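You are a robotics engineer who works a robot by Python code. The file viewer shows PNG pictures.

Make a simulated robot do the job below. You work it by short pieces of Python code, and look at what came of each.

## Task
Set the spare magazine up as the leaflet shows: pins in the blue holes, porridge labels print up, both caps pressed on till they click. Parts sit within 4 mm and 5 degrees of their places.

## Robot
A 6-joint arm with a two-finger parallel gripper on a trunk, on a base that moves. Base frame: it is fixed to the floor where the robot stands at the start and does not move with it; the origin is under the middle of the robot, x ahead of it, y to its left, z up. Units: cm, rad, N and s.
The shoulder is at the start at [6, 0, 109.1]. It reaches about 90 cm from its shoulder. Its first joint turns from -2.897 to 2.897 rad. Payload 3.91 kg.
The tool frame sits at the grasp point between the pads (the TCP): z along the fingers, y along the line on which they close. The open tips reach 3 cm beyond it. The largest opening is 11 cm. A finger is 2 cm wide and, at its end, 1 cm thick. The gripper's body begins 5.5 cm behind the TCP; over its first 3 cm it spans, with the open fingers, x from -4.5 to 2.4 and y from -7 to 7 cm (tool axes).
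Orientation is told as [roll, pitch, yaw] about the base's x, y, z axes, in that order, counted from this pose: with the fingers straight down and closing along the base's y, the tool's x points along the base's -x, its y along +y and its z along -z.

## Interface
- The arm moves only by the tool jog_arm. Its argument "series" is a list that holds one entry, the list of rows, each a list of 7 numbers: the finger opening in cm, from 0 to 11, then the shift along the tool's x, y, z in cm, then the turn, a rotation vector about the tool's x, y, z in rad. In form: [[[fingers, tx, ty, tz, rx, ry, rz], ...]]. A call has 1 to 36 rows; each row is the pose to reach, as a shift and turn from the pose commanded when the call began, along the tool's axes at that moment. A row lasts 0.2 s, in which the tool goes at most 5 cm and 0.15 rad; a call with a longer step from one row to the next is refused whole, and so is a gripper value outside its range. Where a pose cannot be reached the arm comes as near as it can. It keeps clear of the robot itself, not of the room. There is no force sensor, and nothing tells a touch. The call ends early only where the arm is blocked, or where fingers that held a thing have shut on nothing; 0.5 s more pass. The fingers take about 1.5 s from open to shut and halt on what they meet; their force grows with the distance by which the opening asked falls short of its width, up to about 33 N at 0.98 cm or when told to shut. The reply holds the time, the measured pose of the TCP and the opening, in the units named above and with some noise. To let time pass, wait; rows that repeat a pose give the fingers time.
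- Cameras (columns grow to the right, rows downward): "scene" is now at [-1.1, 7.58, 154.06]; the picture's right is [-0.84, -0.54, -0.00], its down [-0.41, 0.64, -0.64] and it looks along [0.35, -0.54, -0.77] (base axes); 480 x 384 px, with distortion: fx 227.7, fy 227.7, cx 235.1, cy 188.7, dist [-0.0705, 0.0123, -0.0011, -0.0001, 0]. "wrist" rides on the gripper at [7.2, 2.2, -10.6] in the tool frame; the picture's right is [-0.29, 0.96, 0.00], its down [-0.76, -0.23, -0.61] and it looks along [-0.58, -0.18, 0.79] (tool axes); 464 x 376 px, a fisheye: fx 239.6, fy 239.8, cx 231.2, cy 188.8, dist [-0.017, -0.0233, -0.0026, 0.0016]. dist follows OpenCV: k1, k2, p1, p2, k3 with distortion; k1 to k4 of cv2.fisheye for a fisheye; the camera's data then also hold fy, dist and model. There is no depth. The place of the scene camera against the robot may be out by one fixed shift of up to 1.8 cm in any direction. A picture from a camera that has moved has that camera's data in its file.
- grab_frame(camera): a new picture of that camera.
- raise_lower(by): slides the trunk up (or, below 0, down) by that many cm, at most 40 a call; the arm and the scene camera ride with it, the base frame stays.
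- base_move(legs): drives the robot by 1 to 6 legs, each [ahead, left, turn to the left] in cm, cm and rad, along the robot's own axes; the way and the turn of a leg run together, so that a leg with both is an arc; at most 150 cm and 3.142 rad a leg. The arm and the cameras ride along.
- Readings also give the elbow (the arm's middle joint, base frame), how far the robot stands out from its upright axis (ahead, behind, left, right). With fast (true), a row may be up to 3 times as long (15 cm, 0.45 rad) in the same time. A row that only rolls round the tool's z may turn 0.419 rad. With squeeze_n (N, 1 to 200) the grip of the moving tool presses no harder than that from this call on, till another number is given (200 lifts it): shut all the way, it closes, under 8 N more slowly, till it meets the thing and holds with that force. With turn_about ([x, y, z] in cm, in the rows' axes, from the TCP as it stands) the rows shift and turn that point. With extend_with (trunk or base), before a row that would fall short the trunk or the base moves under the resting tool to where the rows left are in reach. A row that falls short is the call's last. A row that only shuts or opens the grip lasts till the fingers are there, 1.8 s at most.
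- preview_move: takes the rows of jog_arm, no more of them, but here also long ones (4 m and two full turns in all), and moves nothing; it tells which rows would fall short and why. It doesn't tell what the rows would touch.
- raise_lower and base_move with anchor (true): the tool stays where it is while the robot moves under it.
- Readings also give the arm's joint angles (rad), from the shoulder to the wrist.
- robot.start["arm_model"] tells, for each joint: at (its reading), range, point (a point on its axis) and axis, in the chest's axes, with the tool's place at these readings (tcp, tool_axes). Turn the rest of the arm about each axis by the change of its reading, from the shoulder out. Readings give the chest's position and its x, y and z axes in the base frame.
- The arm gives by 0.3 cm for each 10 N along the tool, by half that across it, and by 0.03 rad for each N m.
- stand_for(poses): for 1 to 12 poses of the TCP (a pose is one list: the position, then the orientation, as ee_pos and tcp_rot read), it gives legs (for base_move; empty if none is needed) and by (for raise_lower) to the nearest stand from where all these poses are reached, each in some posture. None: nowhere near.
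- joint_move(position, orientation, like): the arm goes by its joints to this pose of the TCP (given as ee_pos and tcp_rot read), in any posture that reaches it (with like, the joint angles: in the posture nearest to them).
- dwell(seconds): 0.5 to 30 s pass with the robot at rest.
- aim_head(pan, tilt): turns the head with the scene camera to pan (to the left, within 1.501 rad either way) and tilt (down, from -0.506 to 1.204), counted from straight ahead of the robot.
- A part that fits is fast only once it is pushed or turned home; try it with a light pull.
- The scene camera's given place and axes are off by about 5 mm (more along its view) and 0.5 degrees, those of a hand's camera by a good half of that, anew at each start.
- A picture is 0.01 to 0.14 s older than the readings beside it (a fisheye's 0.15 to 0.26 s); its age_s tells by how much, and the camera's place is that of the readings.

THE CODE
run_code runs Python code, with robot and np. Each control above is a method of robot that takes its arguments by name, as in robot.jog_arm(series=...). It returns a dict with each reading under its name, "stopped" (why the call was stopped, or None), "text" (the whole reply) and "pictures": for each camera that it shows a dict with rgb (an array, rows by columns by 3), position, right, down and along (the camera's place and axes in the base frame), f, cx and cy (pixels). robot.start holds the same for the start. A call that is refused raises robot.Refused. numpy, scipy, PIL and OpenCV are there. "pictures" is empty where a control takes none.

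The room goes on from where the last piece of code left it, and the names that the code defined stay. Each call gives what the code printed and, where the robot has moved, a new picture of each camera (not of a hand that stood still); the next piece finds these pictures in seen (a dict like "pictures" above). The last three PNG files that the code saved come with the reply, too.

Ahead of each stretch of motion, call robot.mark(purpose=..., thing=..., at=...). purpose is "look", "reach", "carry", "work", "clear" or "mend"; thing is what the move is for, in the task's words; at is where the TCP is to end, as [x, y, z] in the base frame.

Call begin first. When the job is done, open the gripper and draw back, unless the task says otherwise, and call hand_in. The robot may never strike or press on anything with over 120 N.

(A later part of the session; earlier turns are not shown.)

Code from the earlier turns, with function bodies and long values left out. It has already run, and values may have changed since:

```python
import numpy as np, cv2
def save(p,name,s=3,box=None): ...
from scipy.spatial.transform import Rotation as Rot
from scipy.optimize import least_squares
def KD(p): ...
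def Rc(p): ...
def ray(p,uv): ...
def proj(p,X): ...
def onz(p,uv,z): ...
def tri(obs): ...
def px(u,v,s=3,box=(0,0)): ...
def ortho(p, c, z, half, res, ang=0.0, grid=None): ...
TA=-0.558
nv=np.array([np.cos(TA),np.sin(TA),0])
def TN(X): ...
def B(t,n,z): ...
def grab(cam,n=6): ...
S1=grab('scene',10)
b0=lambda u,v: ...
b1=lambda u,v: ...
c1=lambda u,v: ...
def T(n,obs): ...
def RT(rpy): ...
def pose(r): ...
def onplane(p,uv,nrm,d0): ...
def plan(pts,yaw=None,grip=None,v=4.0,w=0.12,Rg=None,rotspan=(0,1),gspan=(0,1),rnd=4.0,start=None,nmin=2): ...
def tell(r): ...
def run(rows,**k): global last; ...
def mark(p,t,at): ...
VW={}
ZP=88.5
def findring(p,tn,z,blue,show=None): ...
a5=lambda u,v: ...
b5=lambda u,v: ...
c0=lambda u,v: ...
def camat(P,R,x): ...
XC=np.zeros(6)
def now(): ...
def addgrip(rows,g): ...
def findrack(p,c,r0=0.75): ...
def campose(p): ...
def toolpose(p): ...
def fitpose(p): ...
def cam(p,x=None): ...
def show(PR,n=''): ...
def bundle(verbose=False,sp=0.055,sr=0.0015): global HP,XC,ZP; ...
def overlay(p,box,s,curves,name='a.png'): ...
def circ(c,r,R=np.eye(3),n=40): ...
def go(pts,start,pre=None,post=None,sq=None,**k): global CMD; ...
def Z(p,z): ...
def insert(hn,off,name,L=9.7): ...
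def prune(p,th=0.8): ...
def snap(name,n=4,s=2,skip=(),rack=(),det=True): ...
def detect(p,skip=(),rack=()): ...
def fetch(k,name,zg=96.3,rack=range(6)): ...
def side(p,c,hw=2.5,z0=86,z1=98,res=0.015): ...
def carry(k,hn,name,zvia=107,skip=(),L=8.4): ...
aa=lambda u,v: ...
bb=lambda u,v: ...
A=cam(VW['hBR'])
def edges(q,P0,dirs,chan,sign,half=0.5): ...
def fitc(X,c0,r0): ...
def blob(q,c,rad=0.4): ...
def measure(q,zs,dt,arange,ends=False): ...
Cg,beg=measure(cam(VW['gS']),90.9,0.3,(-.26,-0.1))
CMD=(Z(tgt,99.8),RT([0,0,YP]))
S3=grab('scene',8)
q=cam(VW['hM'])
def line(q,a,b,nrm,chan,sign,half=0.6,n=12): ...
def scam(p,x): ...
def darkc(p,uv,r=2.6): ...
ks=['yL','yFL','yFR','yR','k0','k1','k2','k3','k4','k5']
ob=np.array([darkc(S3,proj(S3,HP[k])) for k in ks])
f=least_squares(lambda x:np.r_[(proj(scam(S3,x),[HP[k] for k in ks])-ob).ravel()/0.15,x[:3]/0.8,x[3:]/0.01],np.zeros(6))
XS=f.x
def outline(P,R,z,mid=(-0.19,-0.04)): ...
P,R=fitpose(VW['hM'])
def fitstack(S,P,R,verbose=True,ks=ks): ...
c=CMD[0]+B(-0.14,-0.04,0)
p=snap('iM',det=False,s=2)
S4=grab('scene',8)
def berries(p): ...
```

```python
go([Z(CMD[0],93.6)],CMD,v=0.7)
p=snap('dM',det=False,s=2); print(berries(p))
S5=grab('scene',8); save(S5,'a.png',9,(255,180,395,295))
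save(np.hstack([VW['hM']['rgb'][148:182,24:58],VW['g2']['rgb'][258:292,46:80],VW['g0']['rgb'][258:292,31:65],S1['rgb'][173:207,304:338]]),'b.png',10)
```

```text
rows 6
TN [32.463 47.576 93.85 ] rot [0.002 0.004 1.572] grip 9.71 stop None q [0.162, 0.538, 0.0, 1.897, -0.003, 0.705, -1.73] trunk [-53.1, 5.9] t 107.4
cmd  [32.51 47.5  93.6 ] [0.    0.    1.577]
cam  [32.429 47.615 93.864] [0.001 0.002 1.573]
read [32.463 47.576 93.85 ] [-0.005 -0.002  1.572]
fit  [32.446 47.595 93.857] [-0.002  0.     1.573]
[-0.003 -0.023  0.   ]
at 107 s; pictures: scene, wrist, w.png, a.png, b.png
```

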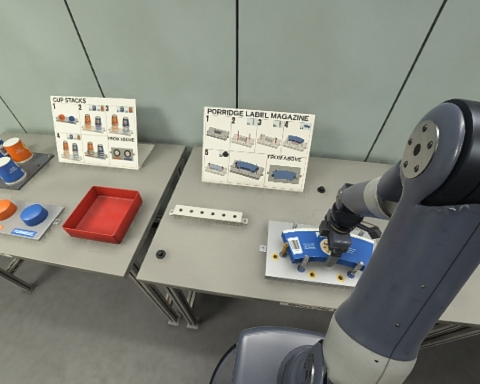

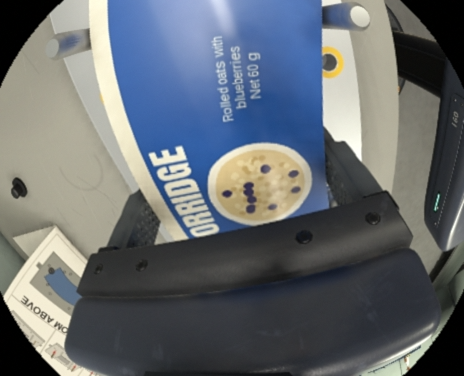

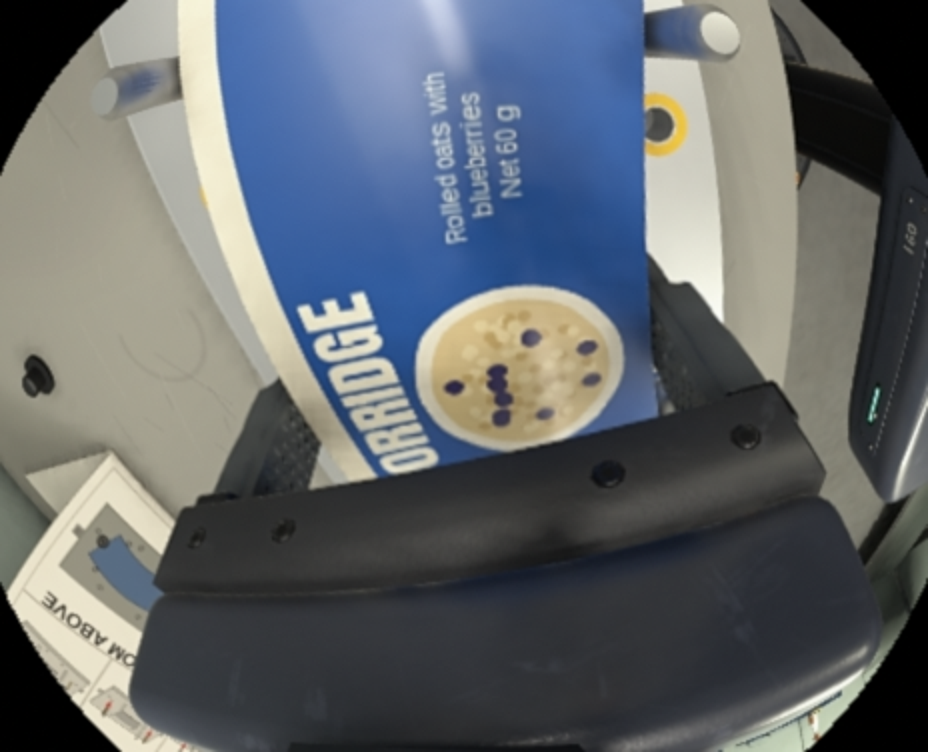

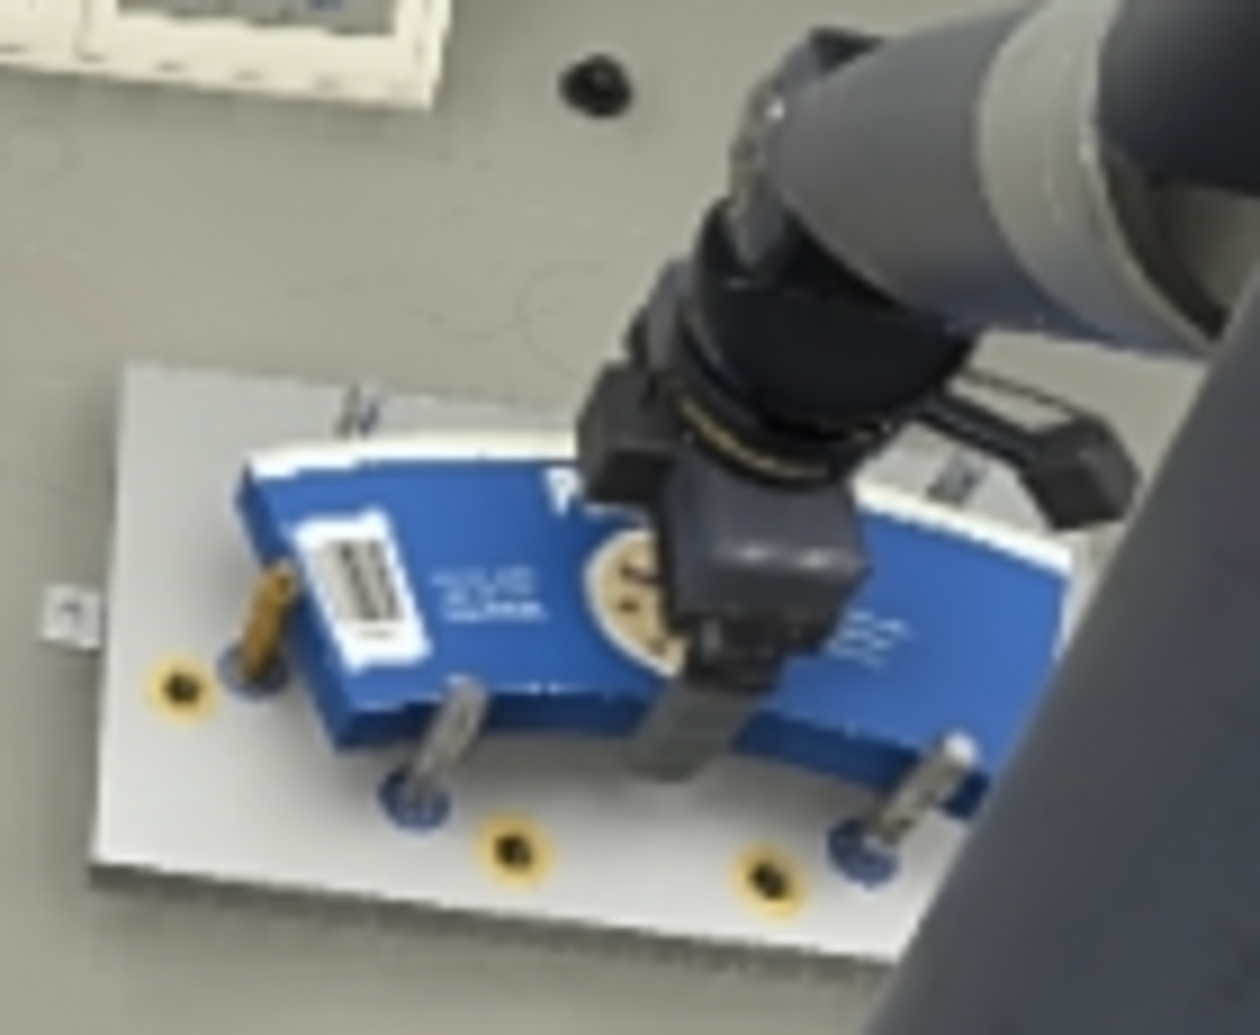

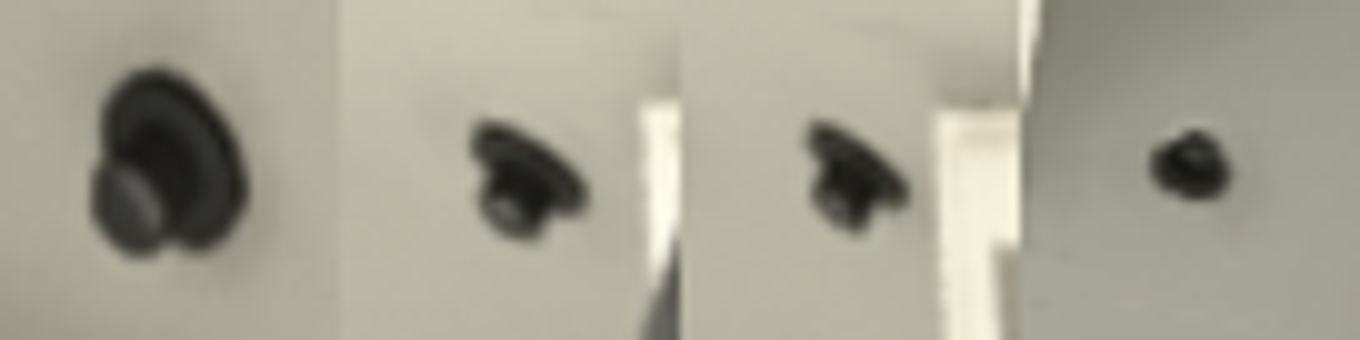

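```python
obs=[(cam(VW['hM']),px(128,207,10,(24,148))),(cam(VW['g2']),px(510-340,212,10,(46,258))),(cam(VW['g0']),px(838-680,208,10,(31,258))),(scam(S1,XS),px(1196-1020,147,10,(304,173)))]
top=T('cap2 top',obs)
obs=[(cam(VW['hM']),px(173,160,10,(24,148))),(cam(VW['g2']),px(530-340,168,10,(46,258))),(cam(VW['g0']),px(858-680,165,10,(31,258))),(scam(S1,XS),px(1191-1020,170,10,(304,173)))]
fl=T('cap2 flange',obs)
save(np.hstack([side(cam(VW[n]),(top+fl)/2,2.5,84,90) for n in ['hM','dM','g2','g0']]),'a.png',1)
print('cap1',TN(onz(scam(S1,XS),b1(175,817),86.1)))
print('leaflet corner',TN(onz(cam(VW['hM']),px(220,596),85.9)),TN(onz(cam(VW['hM']),px(77,653),85.9)),TN(onz(scam(S1,XS),px(909,576),85.9)))
```

```text
cap2 top [35.251 77.479 87.429] [array([-0.5,  0.9]), array([-0.1,  0.1]), array([ 0.2, -0.4]), array([0.2, 0.2])]
cap2 flange [35.308 77.524 86.07 ] [array([-0.8,  0.5]), array([-0.1, -0.2]), array([ 0. , -0.2]), array([-0.1,  0.1])]
cap1 [-19.409  40.334  86.1  ]
leaflet corner [27.552 75.415 85.9  ] [27.407 94.335 85.9  ] [27.905 75.467 85.9  ]
at 107 s; pictures: a.png
```

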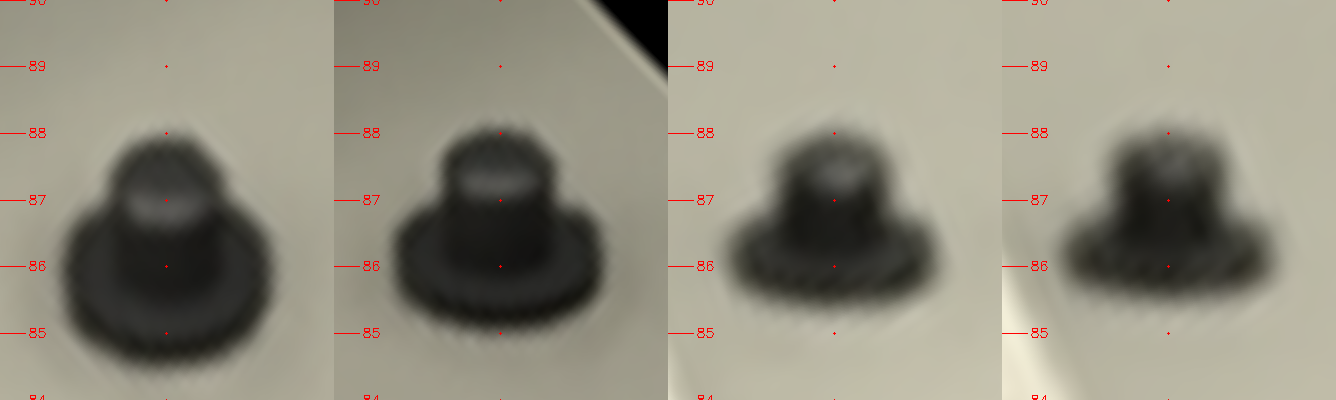

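```python
g=B(35.3,77.45,89.4); mark('reach','first cap',g)
go([Z(CMD[0],103),Z(g,100),Z(g,93.5)],CMD,pre=11.0,grip=3.6,gspan=(0.22,0.85),yaw=TA+np.pi/2,rnd=[4,5],v=3.2)
p=snap('hC2',det=False,s=3)
S6=grab('scene',8); save(S6,'a.png',8,(255,140,395,295))
```

```text
rows 19
TN [35.398 77.51  93.44 ] rot [-0.002 -0.001  1.573] grip 3.63 stop None q [0.133, 1.23, 0.0, 0.552, 0.003, 1.358, -1.707] trunk [-53.1, 5.9] t 111.8
cmd  [35.3  77.45 93.5 ] [0.    0.    1.571]
cam  [35.36  77.483 93.512] [0.006 0.002 1.575]
read [35.398 77.51  93.44 ] [ 0.002 -0.001  1.573]
fit  [35.379 77.497 93.476] [0.004 0.001 1.574]
at 112 s; pictures: scene, wrist, w.png, a.png
```

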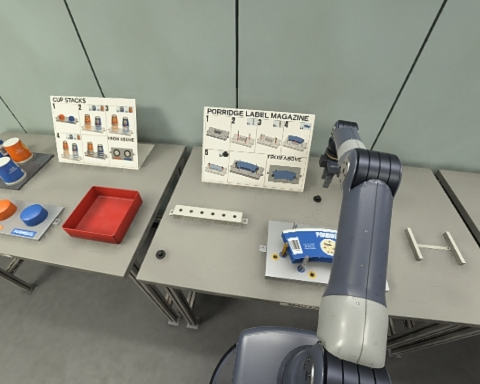

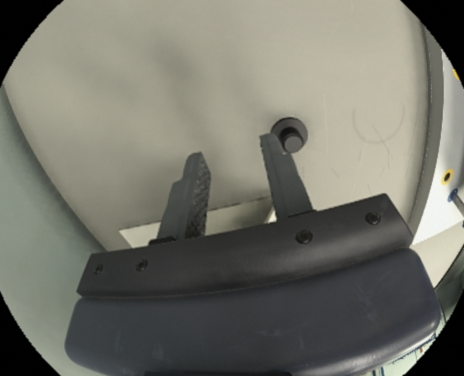

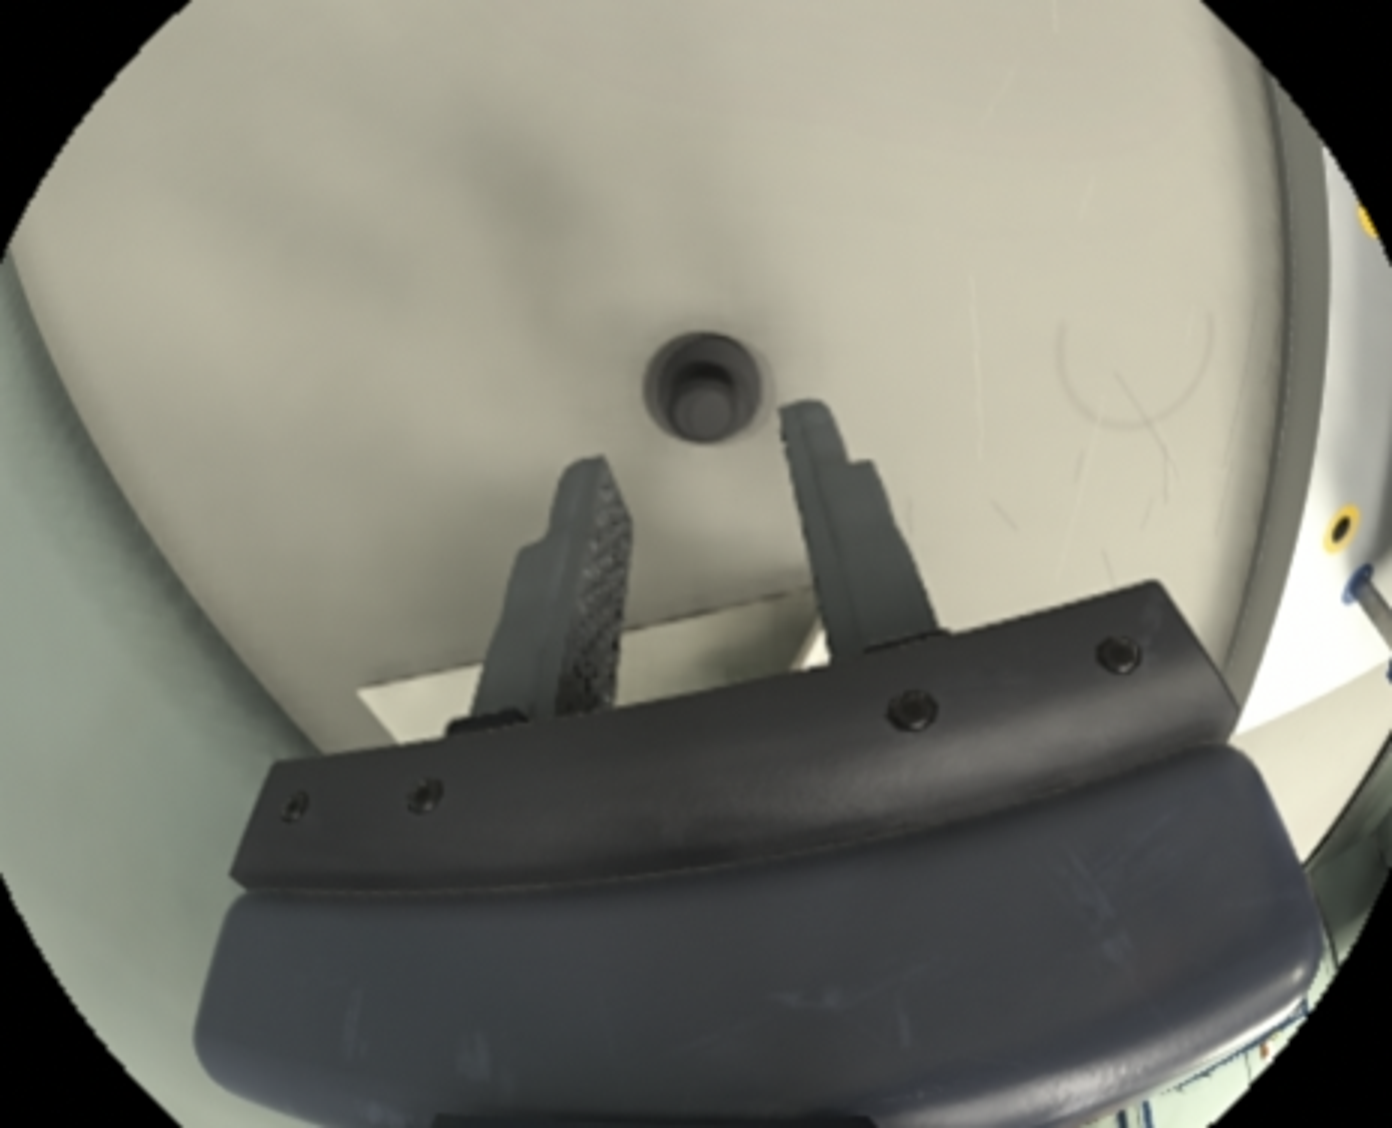

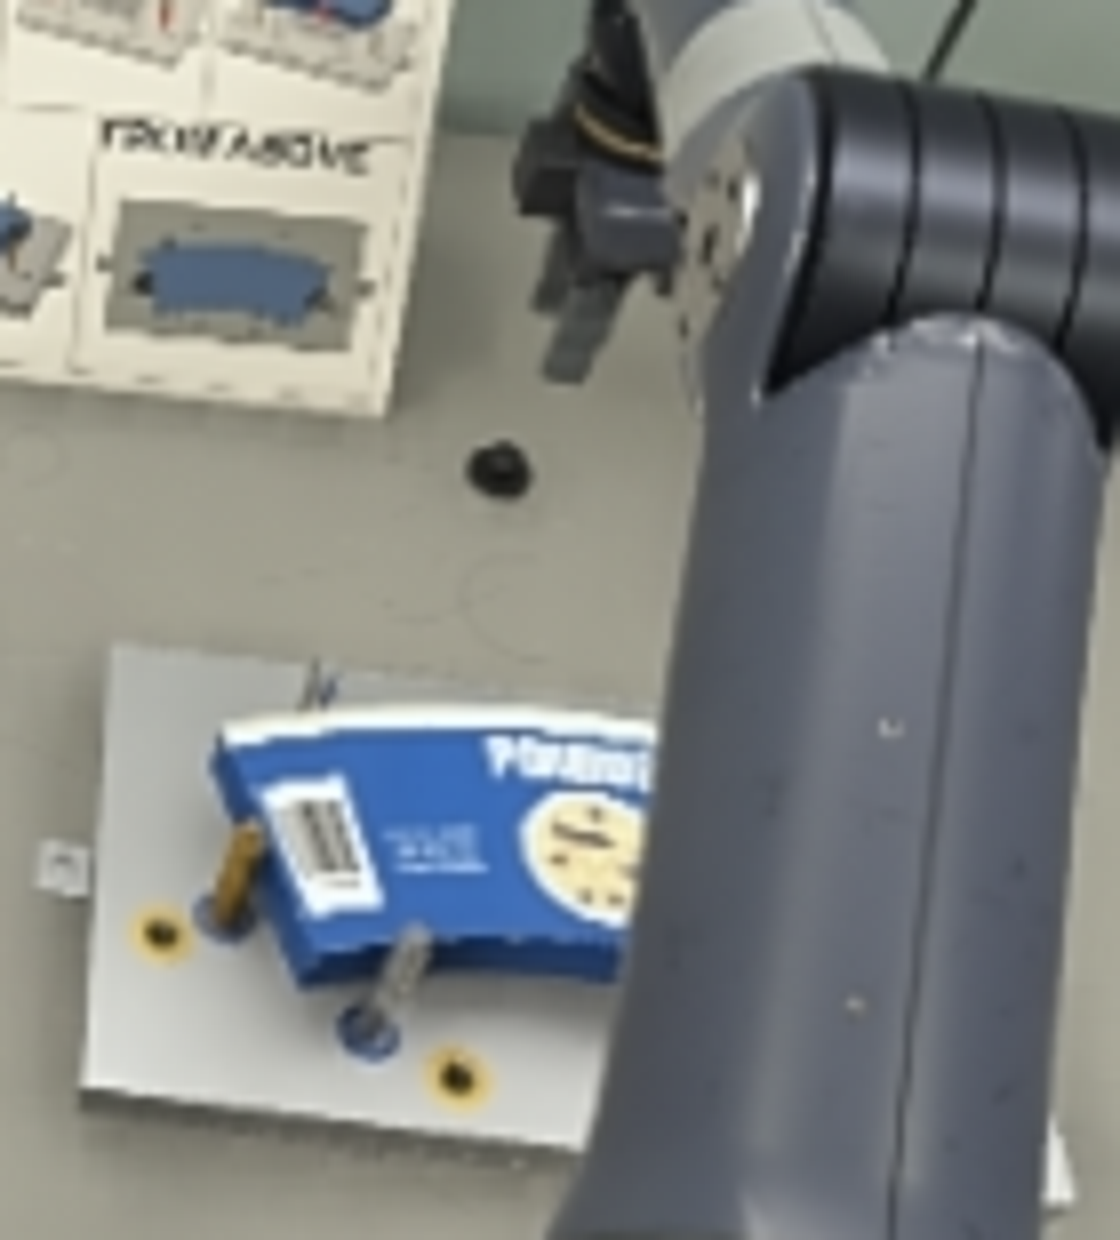

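```python
fr=[robot.grab_frame(camera='wrist')['pictures']['wrist'] for i in range(4)]
for f_ in [seen['wrist']]+fr:
    m=f_['rgb'][105:133,255:330].mean(2)<100; yy,xx=np.nonzero(m); print(xx.mean()+255,yy.mean()+105,m.sum(),f_['position'])
p=snap('hC2b',det=False,s=3); q=cam(p)
im,invC=ortho(q,B(35.3,73,0),86.2,5,0.012,TA); save(im,'a.png',1)
S7=grab('scene',8); save(S7,'b.png',3)
```

```text
288.1502242152466 125.83856502242152 446 [ 41.29 -76.06 104.11]
288.1297539149888 125.82326621923937 447 [ 41.29 -76.06 104.11]
288.18101545253865 125.75275938189846 453 [ 41.29 -76.06 104.11]
287.6413301662708 125.72446555819478 421 [ 41.29 -76.06 104.11]
288.1502242152466 125.83856502242152 446 [ 41.29 -76.06 104.11]
cam  [35.368 77.492 93.523] [0.006 0.002 1.575]
read [35.398 77.51  93.44 ] [ 0.002 -0.001  1.573]
fit  [35.383 77.501 93.481] [0.004 0.    1.574]
at 112 s; pictures: w.png, a.png, b.png
```

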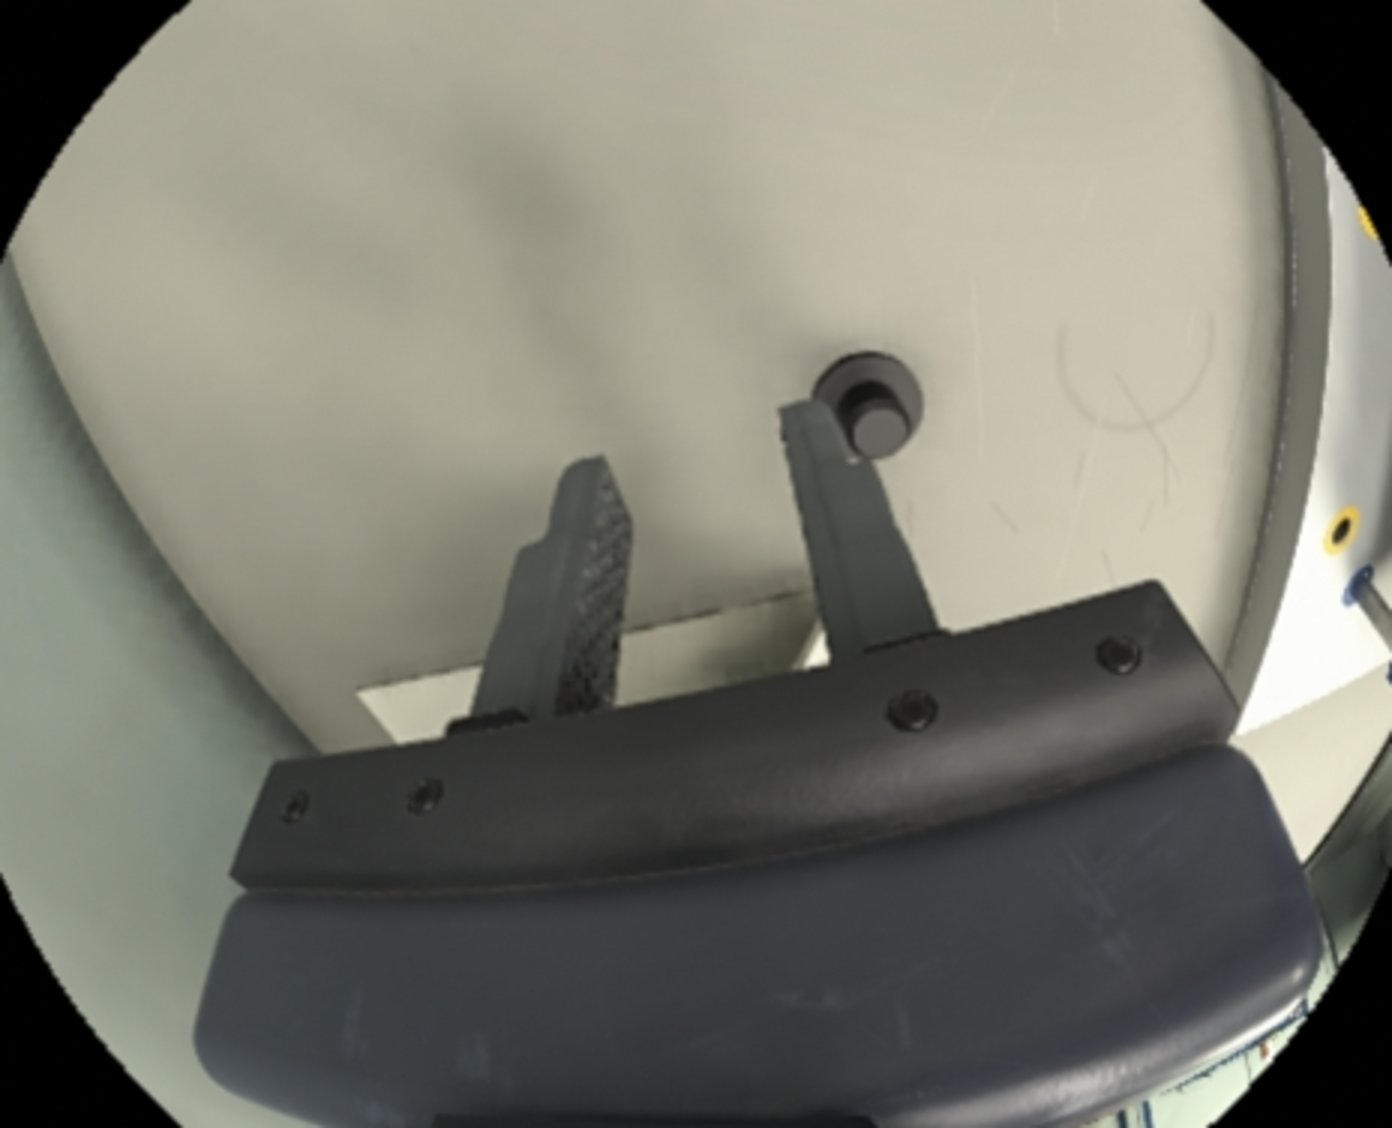

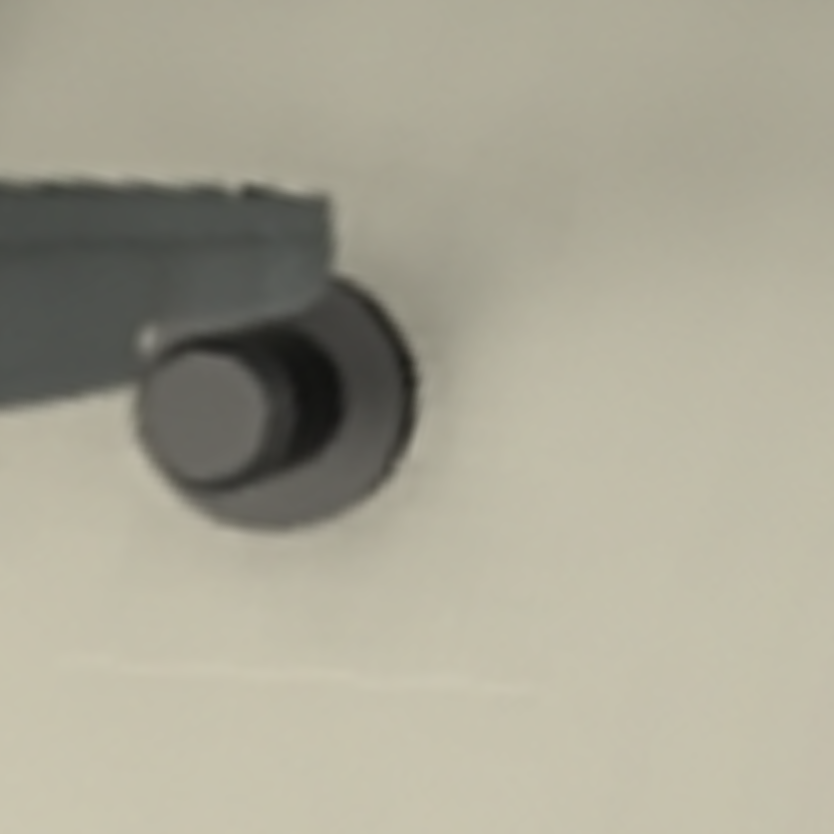

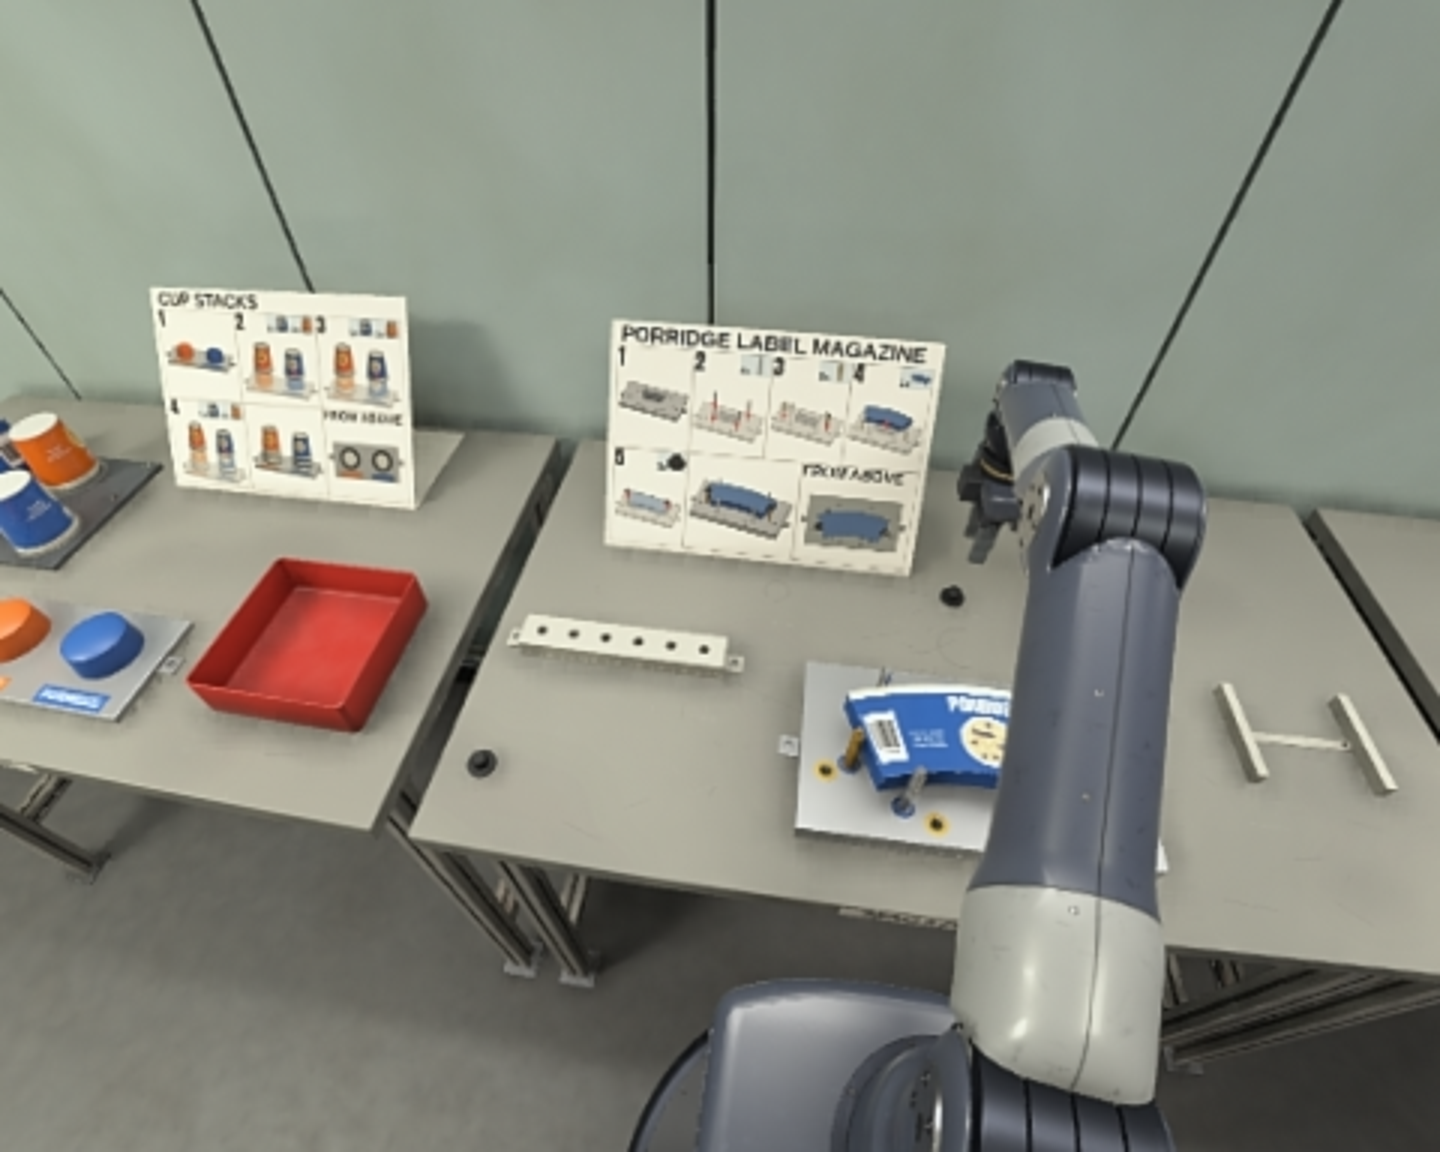

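```python
g=Z(invC(275,398),89.4); print(TN(g)); mark('reach','first cap',g)
P,R=fitpose(VW['hC2b'])
go([Z(g,92.8),g],(P,CMD[1]),grip=3.0,rnd=1.6,v=1.6)
p=snap('aC2',det=False,s=2); q=cam(p)
im,invC=ortho(q,g,86.2,4,0.01,TA); save(im,'a.png',1)
save(p,'b.png',9,(180,110,295,210))
```

```text
[33.6   73.224 89.4  ]
rows 7
TN [33.637 73.382 90.74 ] rot [0.01  0.    1.572] grip 3.09 stop None q [0.113, 1.138, 0.0, 0.834, 0.0, 1.178, -1.686] trunk [-53.1, 5.9] t 113.8
cmd  [33.6   73.224 89.4  ] [0.    0.    1.571]
cam  [33.615 73.266 90.693] [-0.     0.008  1.575]
read [33.637 73.382 90.74 ] [-0.008  0.008  1.572]
fit  [33.626 73.324 90.716] [-0.004  0.008  1.573]
at 114 s; pictures: scene, wrist, w.png, a.png, b.png
```

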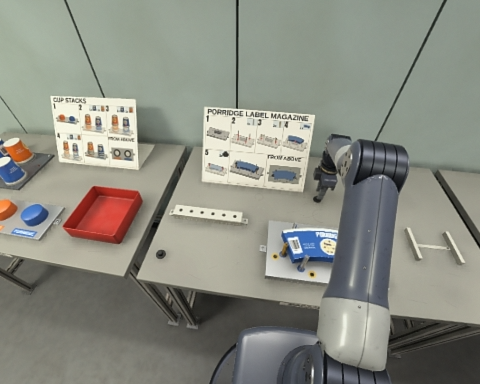

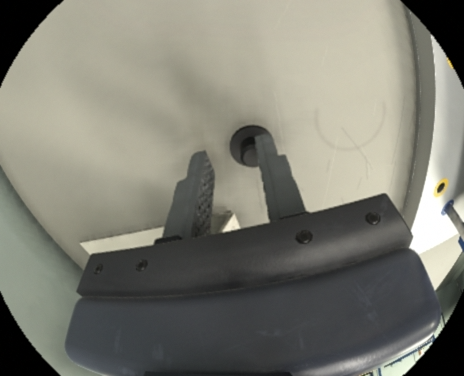

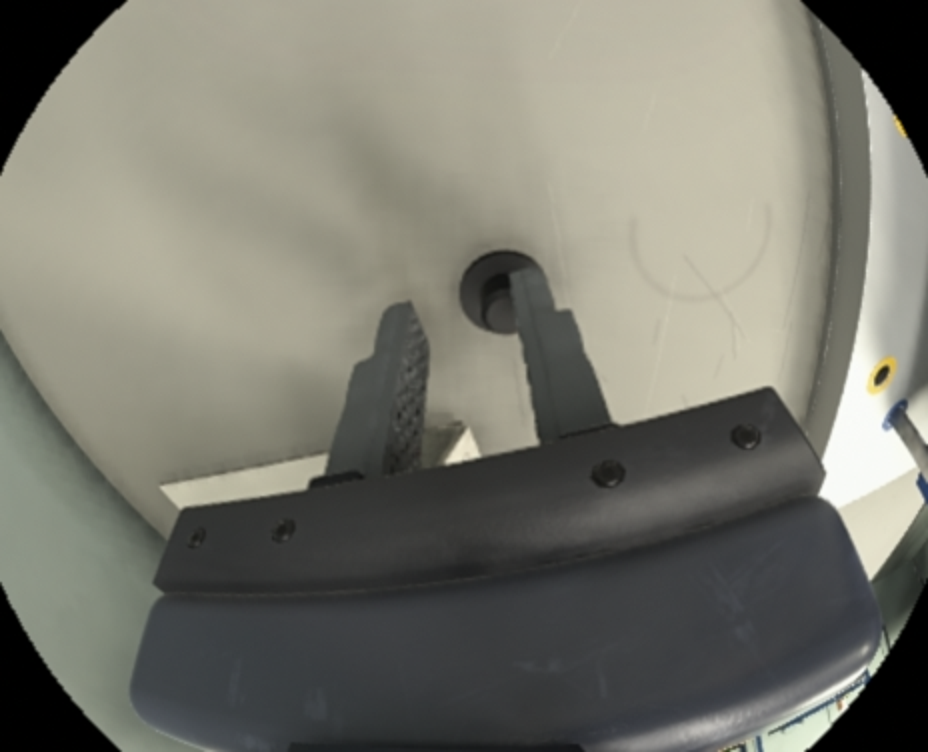

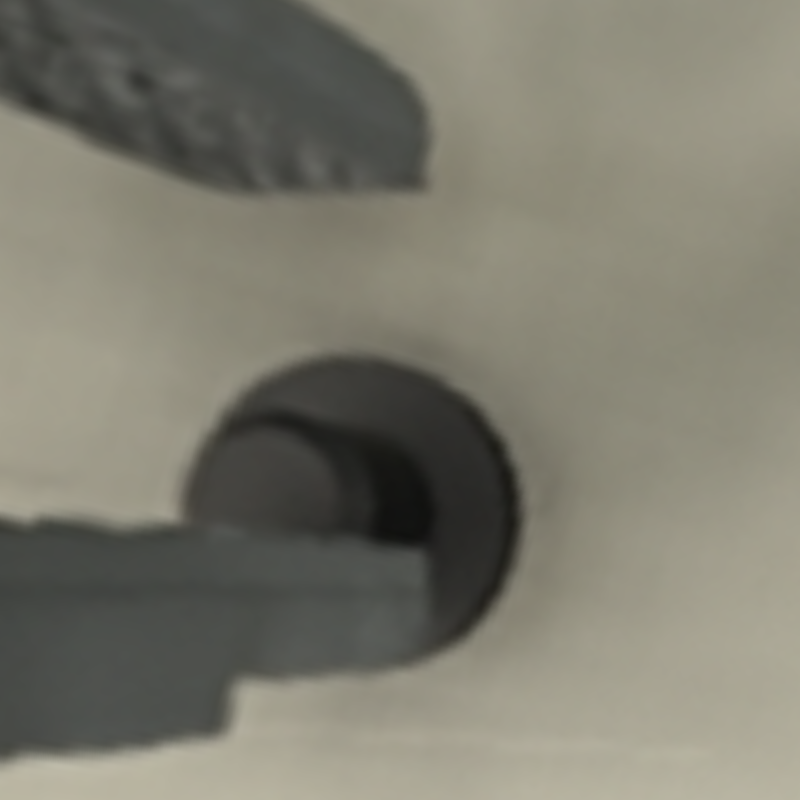

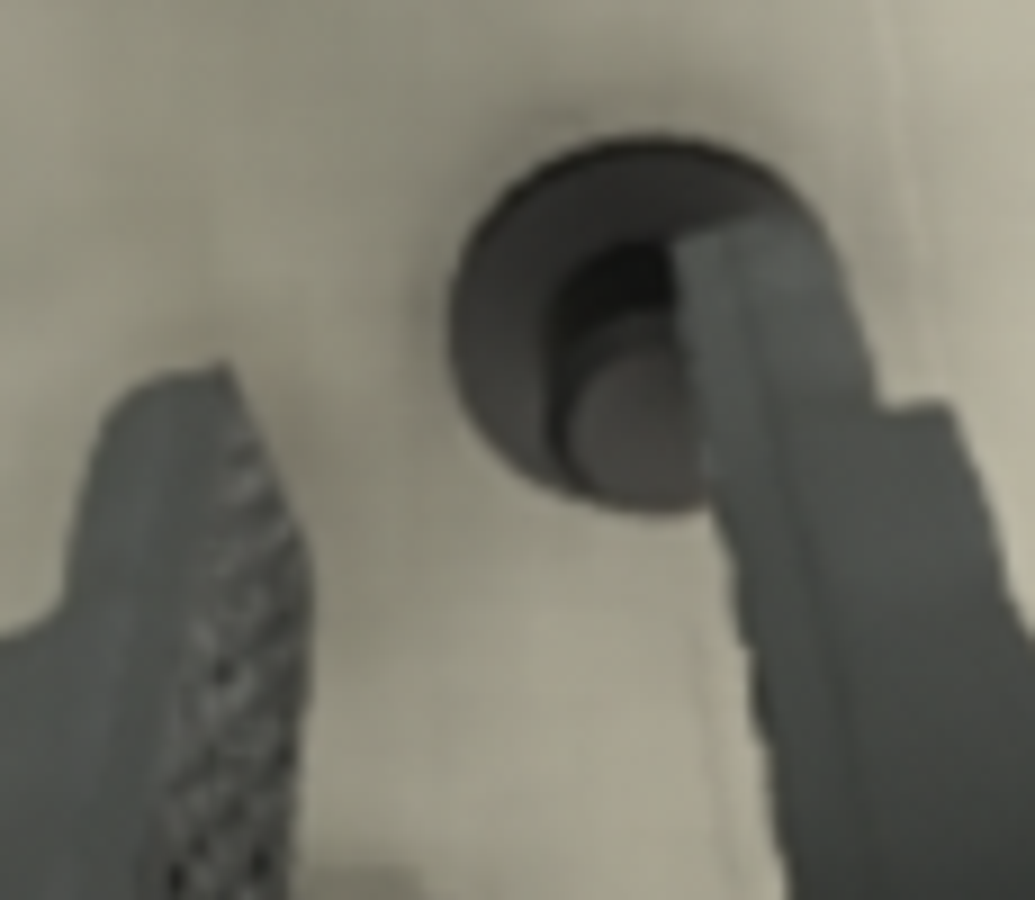

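```python
print('cap by head camera before the move',TN(onz(scam(S7,XS),px(952,598),86.4)))
g=Z(invC(353,511),89.4); print(TN(g)); mark('mend','first cap',g)
go([Z(CMD[0],91.7),Z(g,91.7),g],CMD,grip=3.6,gspan=(0.35,0.6),rnd=0.6,v=0.9)
p=snap('aC2b',det=False,s=2); q=cam(p)
im,invC=ortho(q,g,86.2,4,0.01,TA); save(im,'a.png',1)
```

```text
cap by head camera before the move [33.161 71.88  86.4  ]
[33.13  72.114 89.4  ]
rows 8
TN [33.165 72.155 89.67 ] rot [ 0.002 -0.002  1.572] grip 3.64 stop None q [0.108, 1.112, 0.0, 0.922, 0.003, 1.108, -1.682] trunk [-53.1, 5.9] t 115.7
cmd  [33.13  72.114 89.4  ] [0.    0.    1.571]
cam  [33.165 72.044 89.534] [0.003 0.006 1.575]
read [33.165 72.155 89.67 ] [-0.     0.003  1.572]
fit  [33.165 72.1   89.602] [0.001 0.004 1.574]
at 116 s; pictures: scene, wrist, w.png, a.png
```

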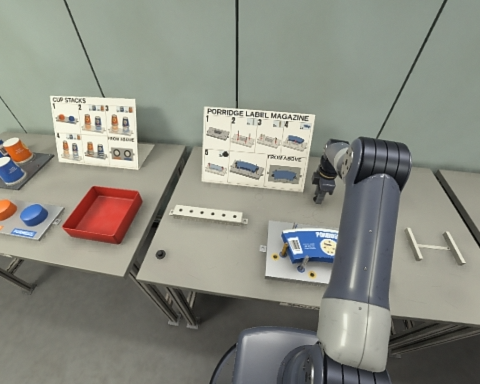

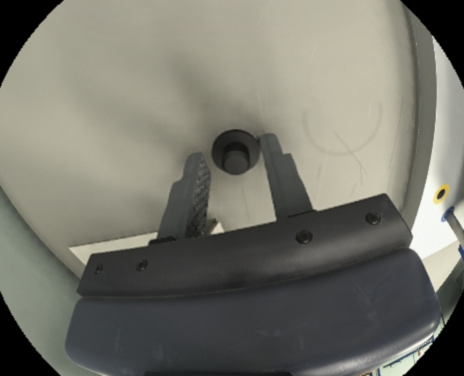

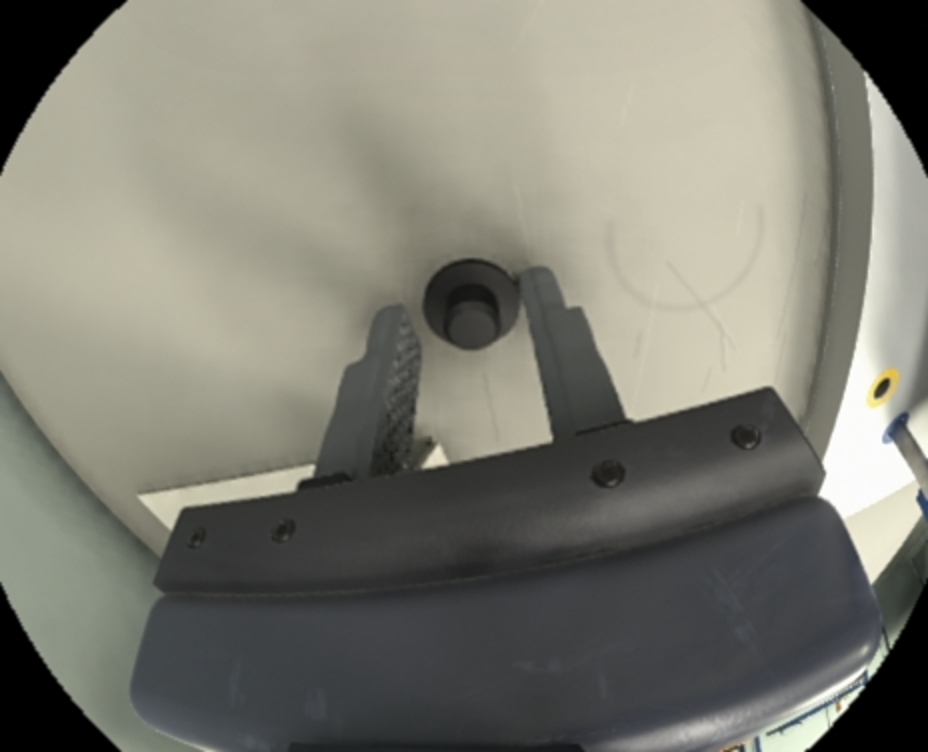

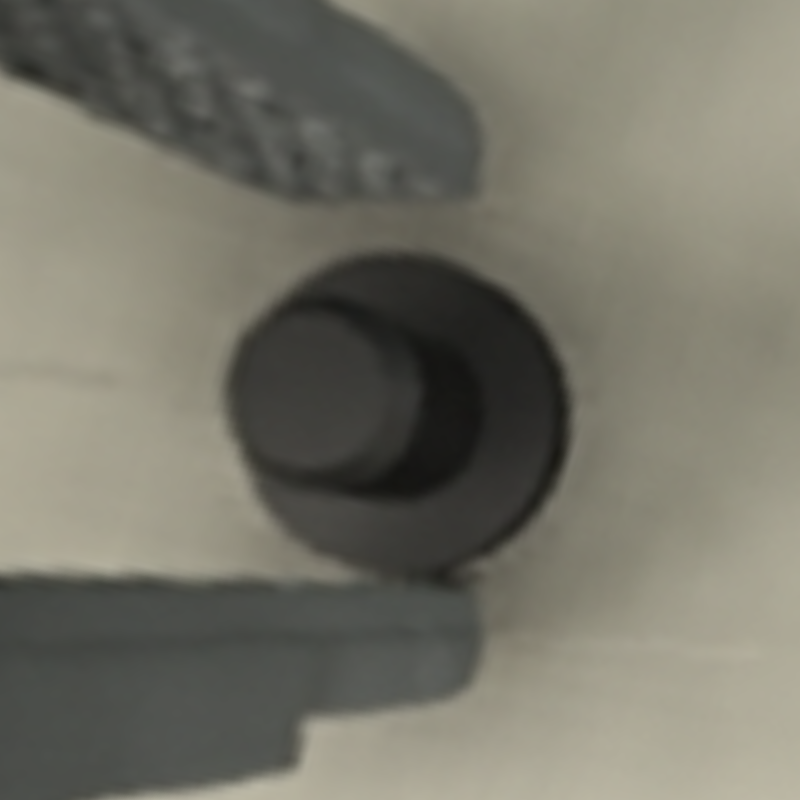

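```python
P,R=fitpose(VW['aC2b']); g=P+B(-0.02,-0.12,-0.22); mark('reach','first cap',g)
go([g],(P,CMD[1]),grip=2.8,post=0,v=1,nmin=1)
p=snap('gC2',det=False,s=2); q=cam(p); P,R=fitpose(p)
im,invC=ortho(q,P,86.2,4,0.01,TA); im=np.clip((im/255.)**0.6*255,0,255).astype(np.uint8); save(im,'a.png',1)
```

```text
rows 2
TN [33.115 72.065 89.29 ] rot [ 0.003 -0.002  1.572] grip 2.94 stop None q [0.108, 1.115, 0.0, 0.927, 0.003, 1.101, -1.682] trunk [-53.1, 5.9] t 116.4
cmd  [33.145 71.98  89.382] [0.    0.    1.571]
cam  [33.033 72.141 89.27 ] [0.002 0.006 1.577]
read [33.115 72.065 89.29 ] [-0.001  0.004  1.572]
fit  [33.074 72.103 89.28 ] [0.    0.005 1.574]
at 116 s; pictures: scene, wrist, w.png, a.png
```

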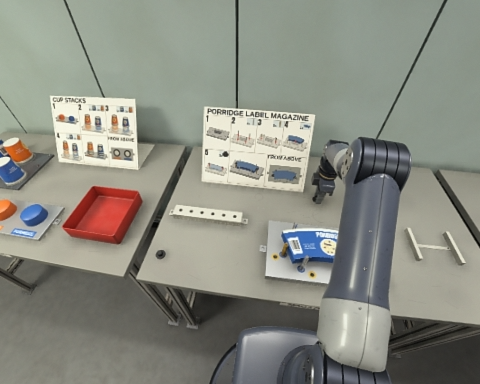

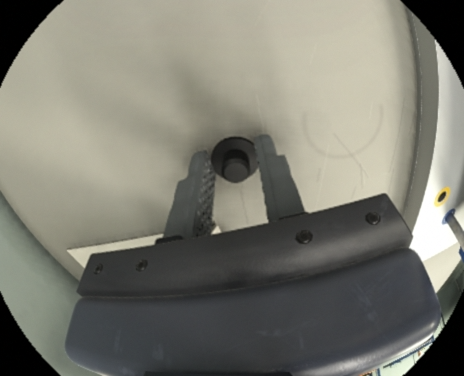

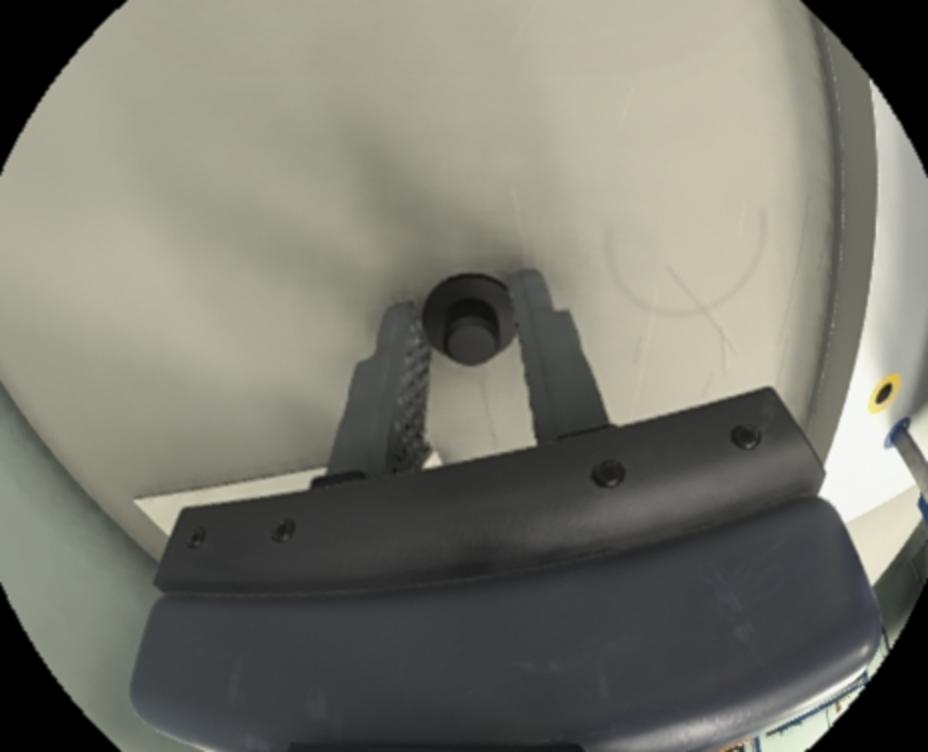

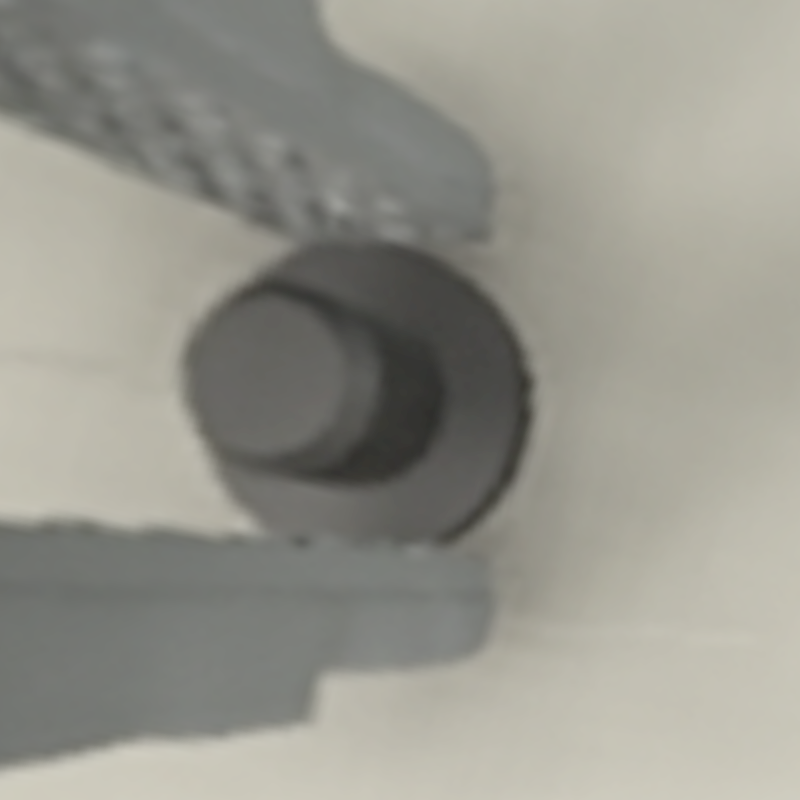

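```python
g=CMD[0]+B(-0.38,0.02,0.35); mark('mend','first cap',g)
go([g],CMD,pre=3.6,post=0,v=1,nmin=3)
p=snap('gC2',det=False,s=2); q=cam(p); P,R=fitpose(p)
im,invC=ortho(q,P,86.25,4,0.01,TA); im=np.clip((im/255.)**0.6*255,0,255).astype(np.uint8); save(im,'a.png',1)
```

```text
rows 5
TN [32.888 72.183 89.6  ] rot [ 0.004 -0.001  1.571] grip 1.68 stop None q [0.101, 1.112, 0.0, 0.92, 0.002, 1.114, -1.676] trunk [-53.1, 5.9] t 118.3
cmd  [32.765 72.    89.732] [0.    0.    1.571]
cam  [32.633 72.095 89.603] [-0.001  0.008  1.575]
read [32.888 72.183 89.6  ] [-0.002  0.004  1.571]
fit  [32.761 72.139 89.602] [-0.002  0.006  1.573]
at 118 s; pictures: scene, wrist, w.png, a.png
```

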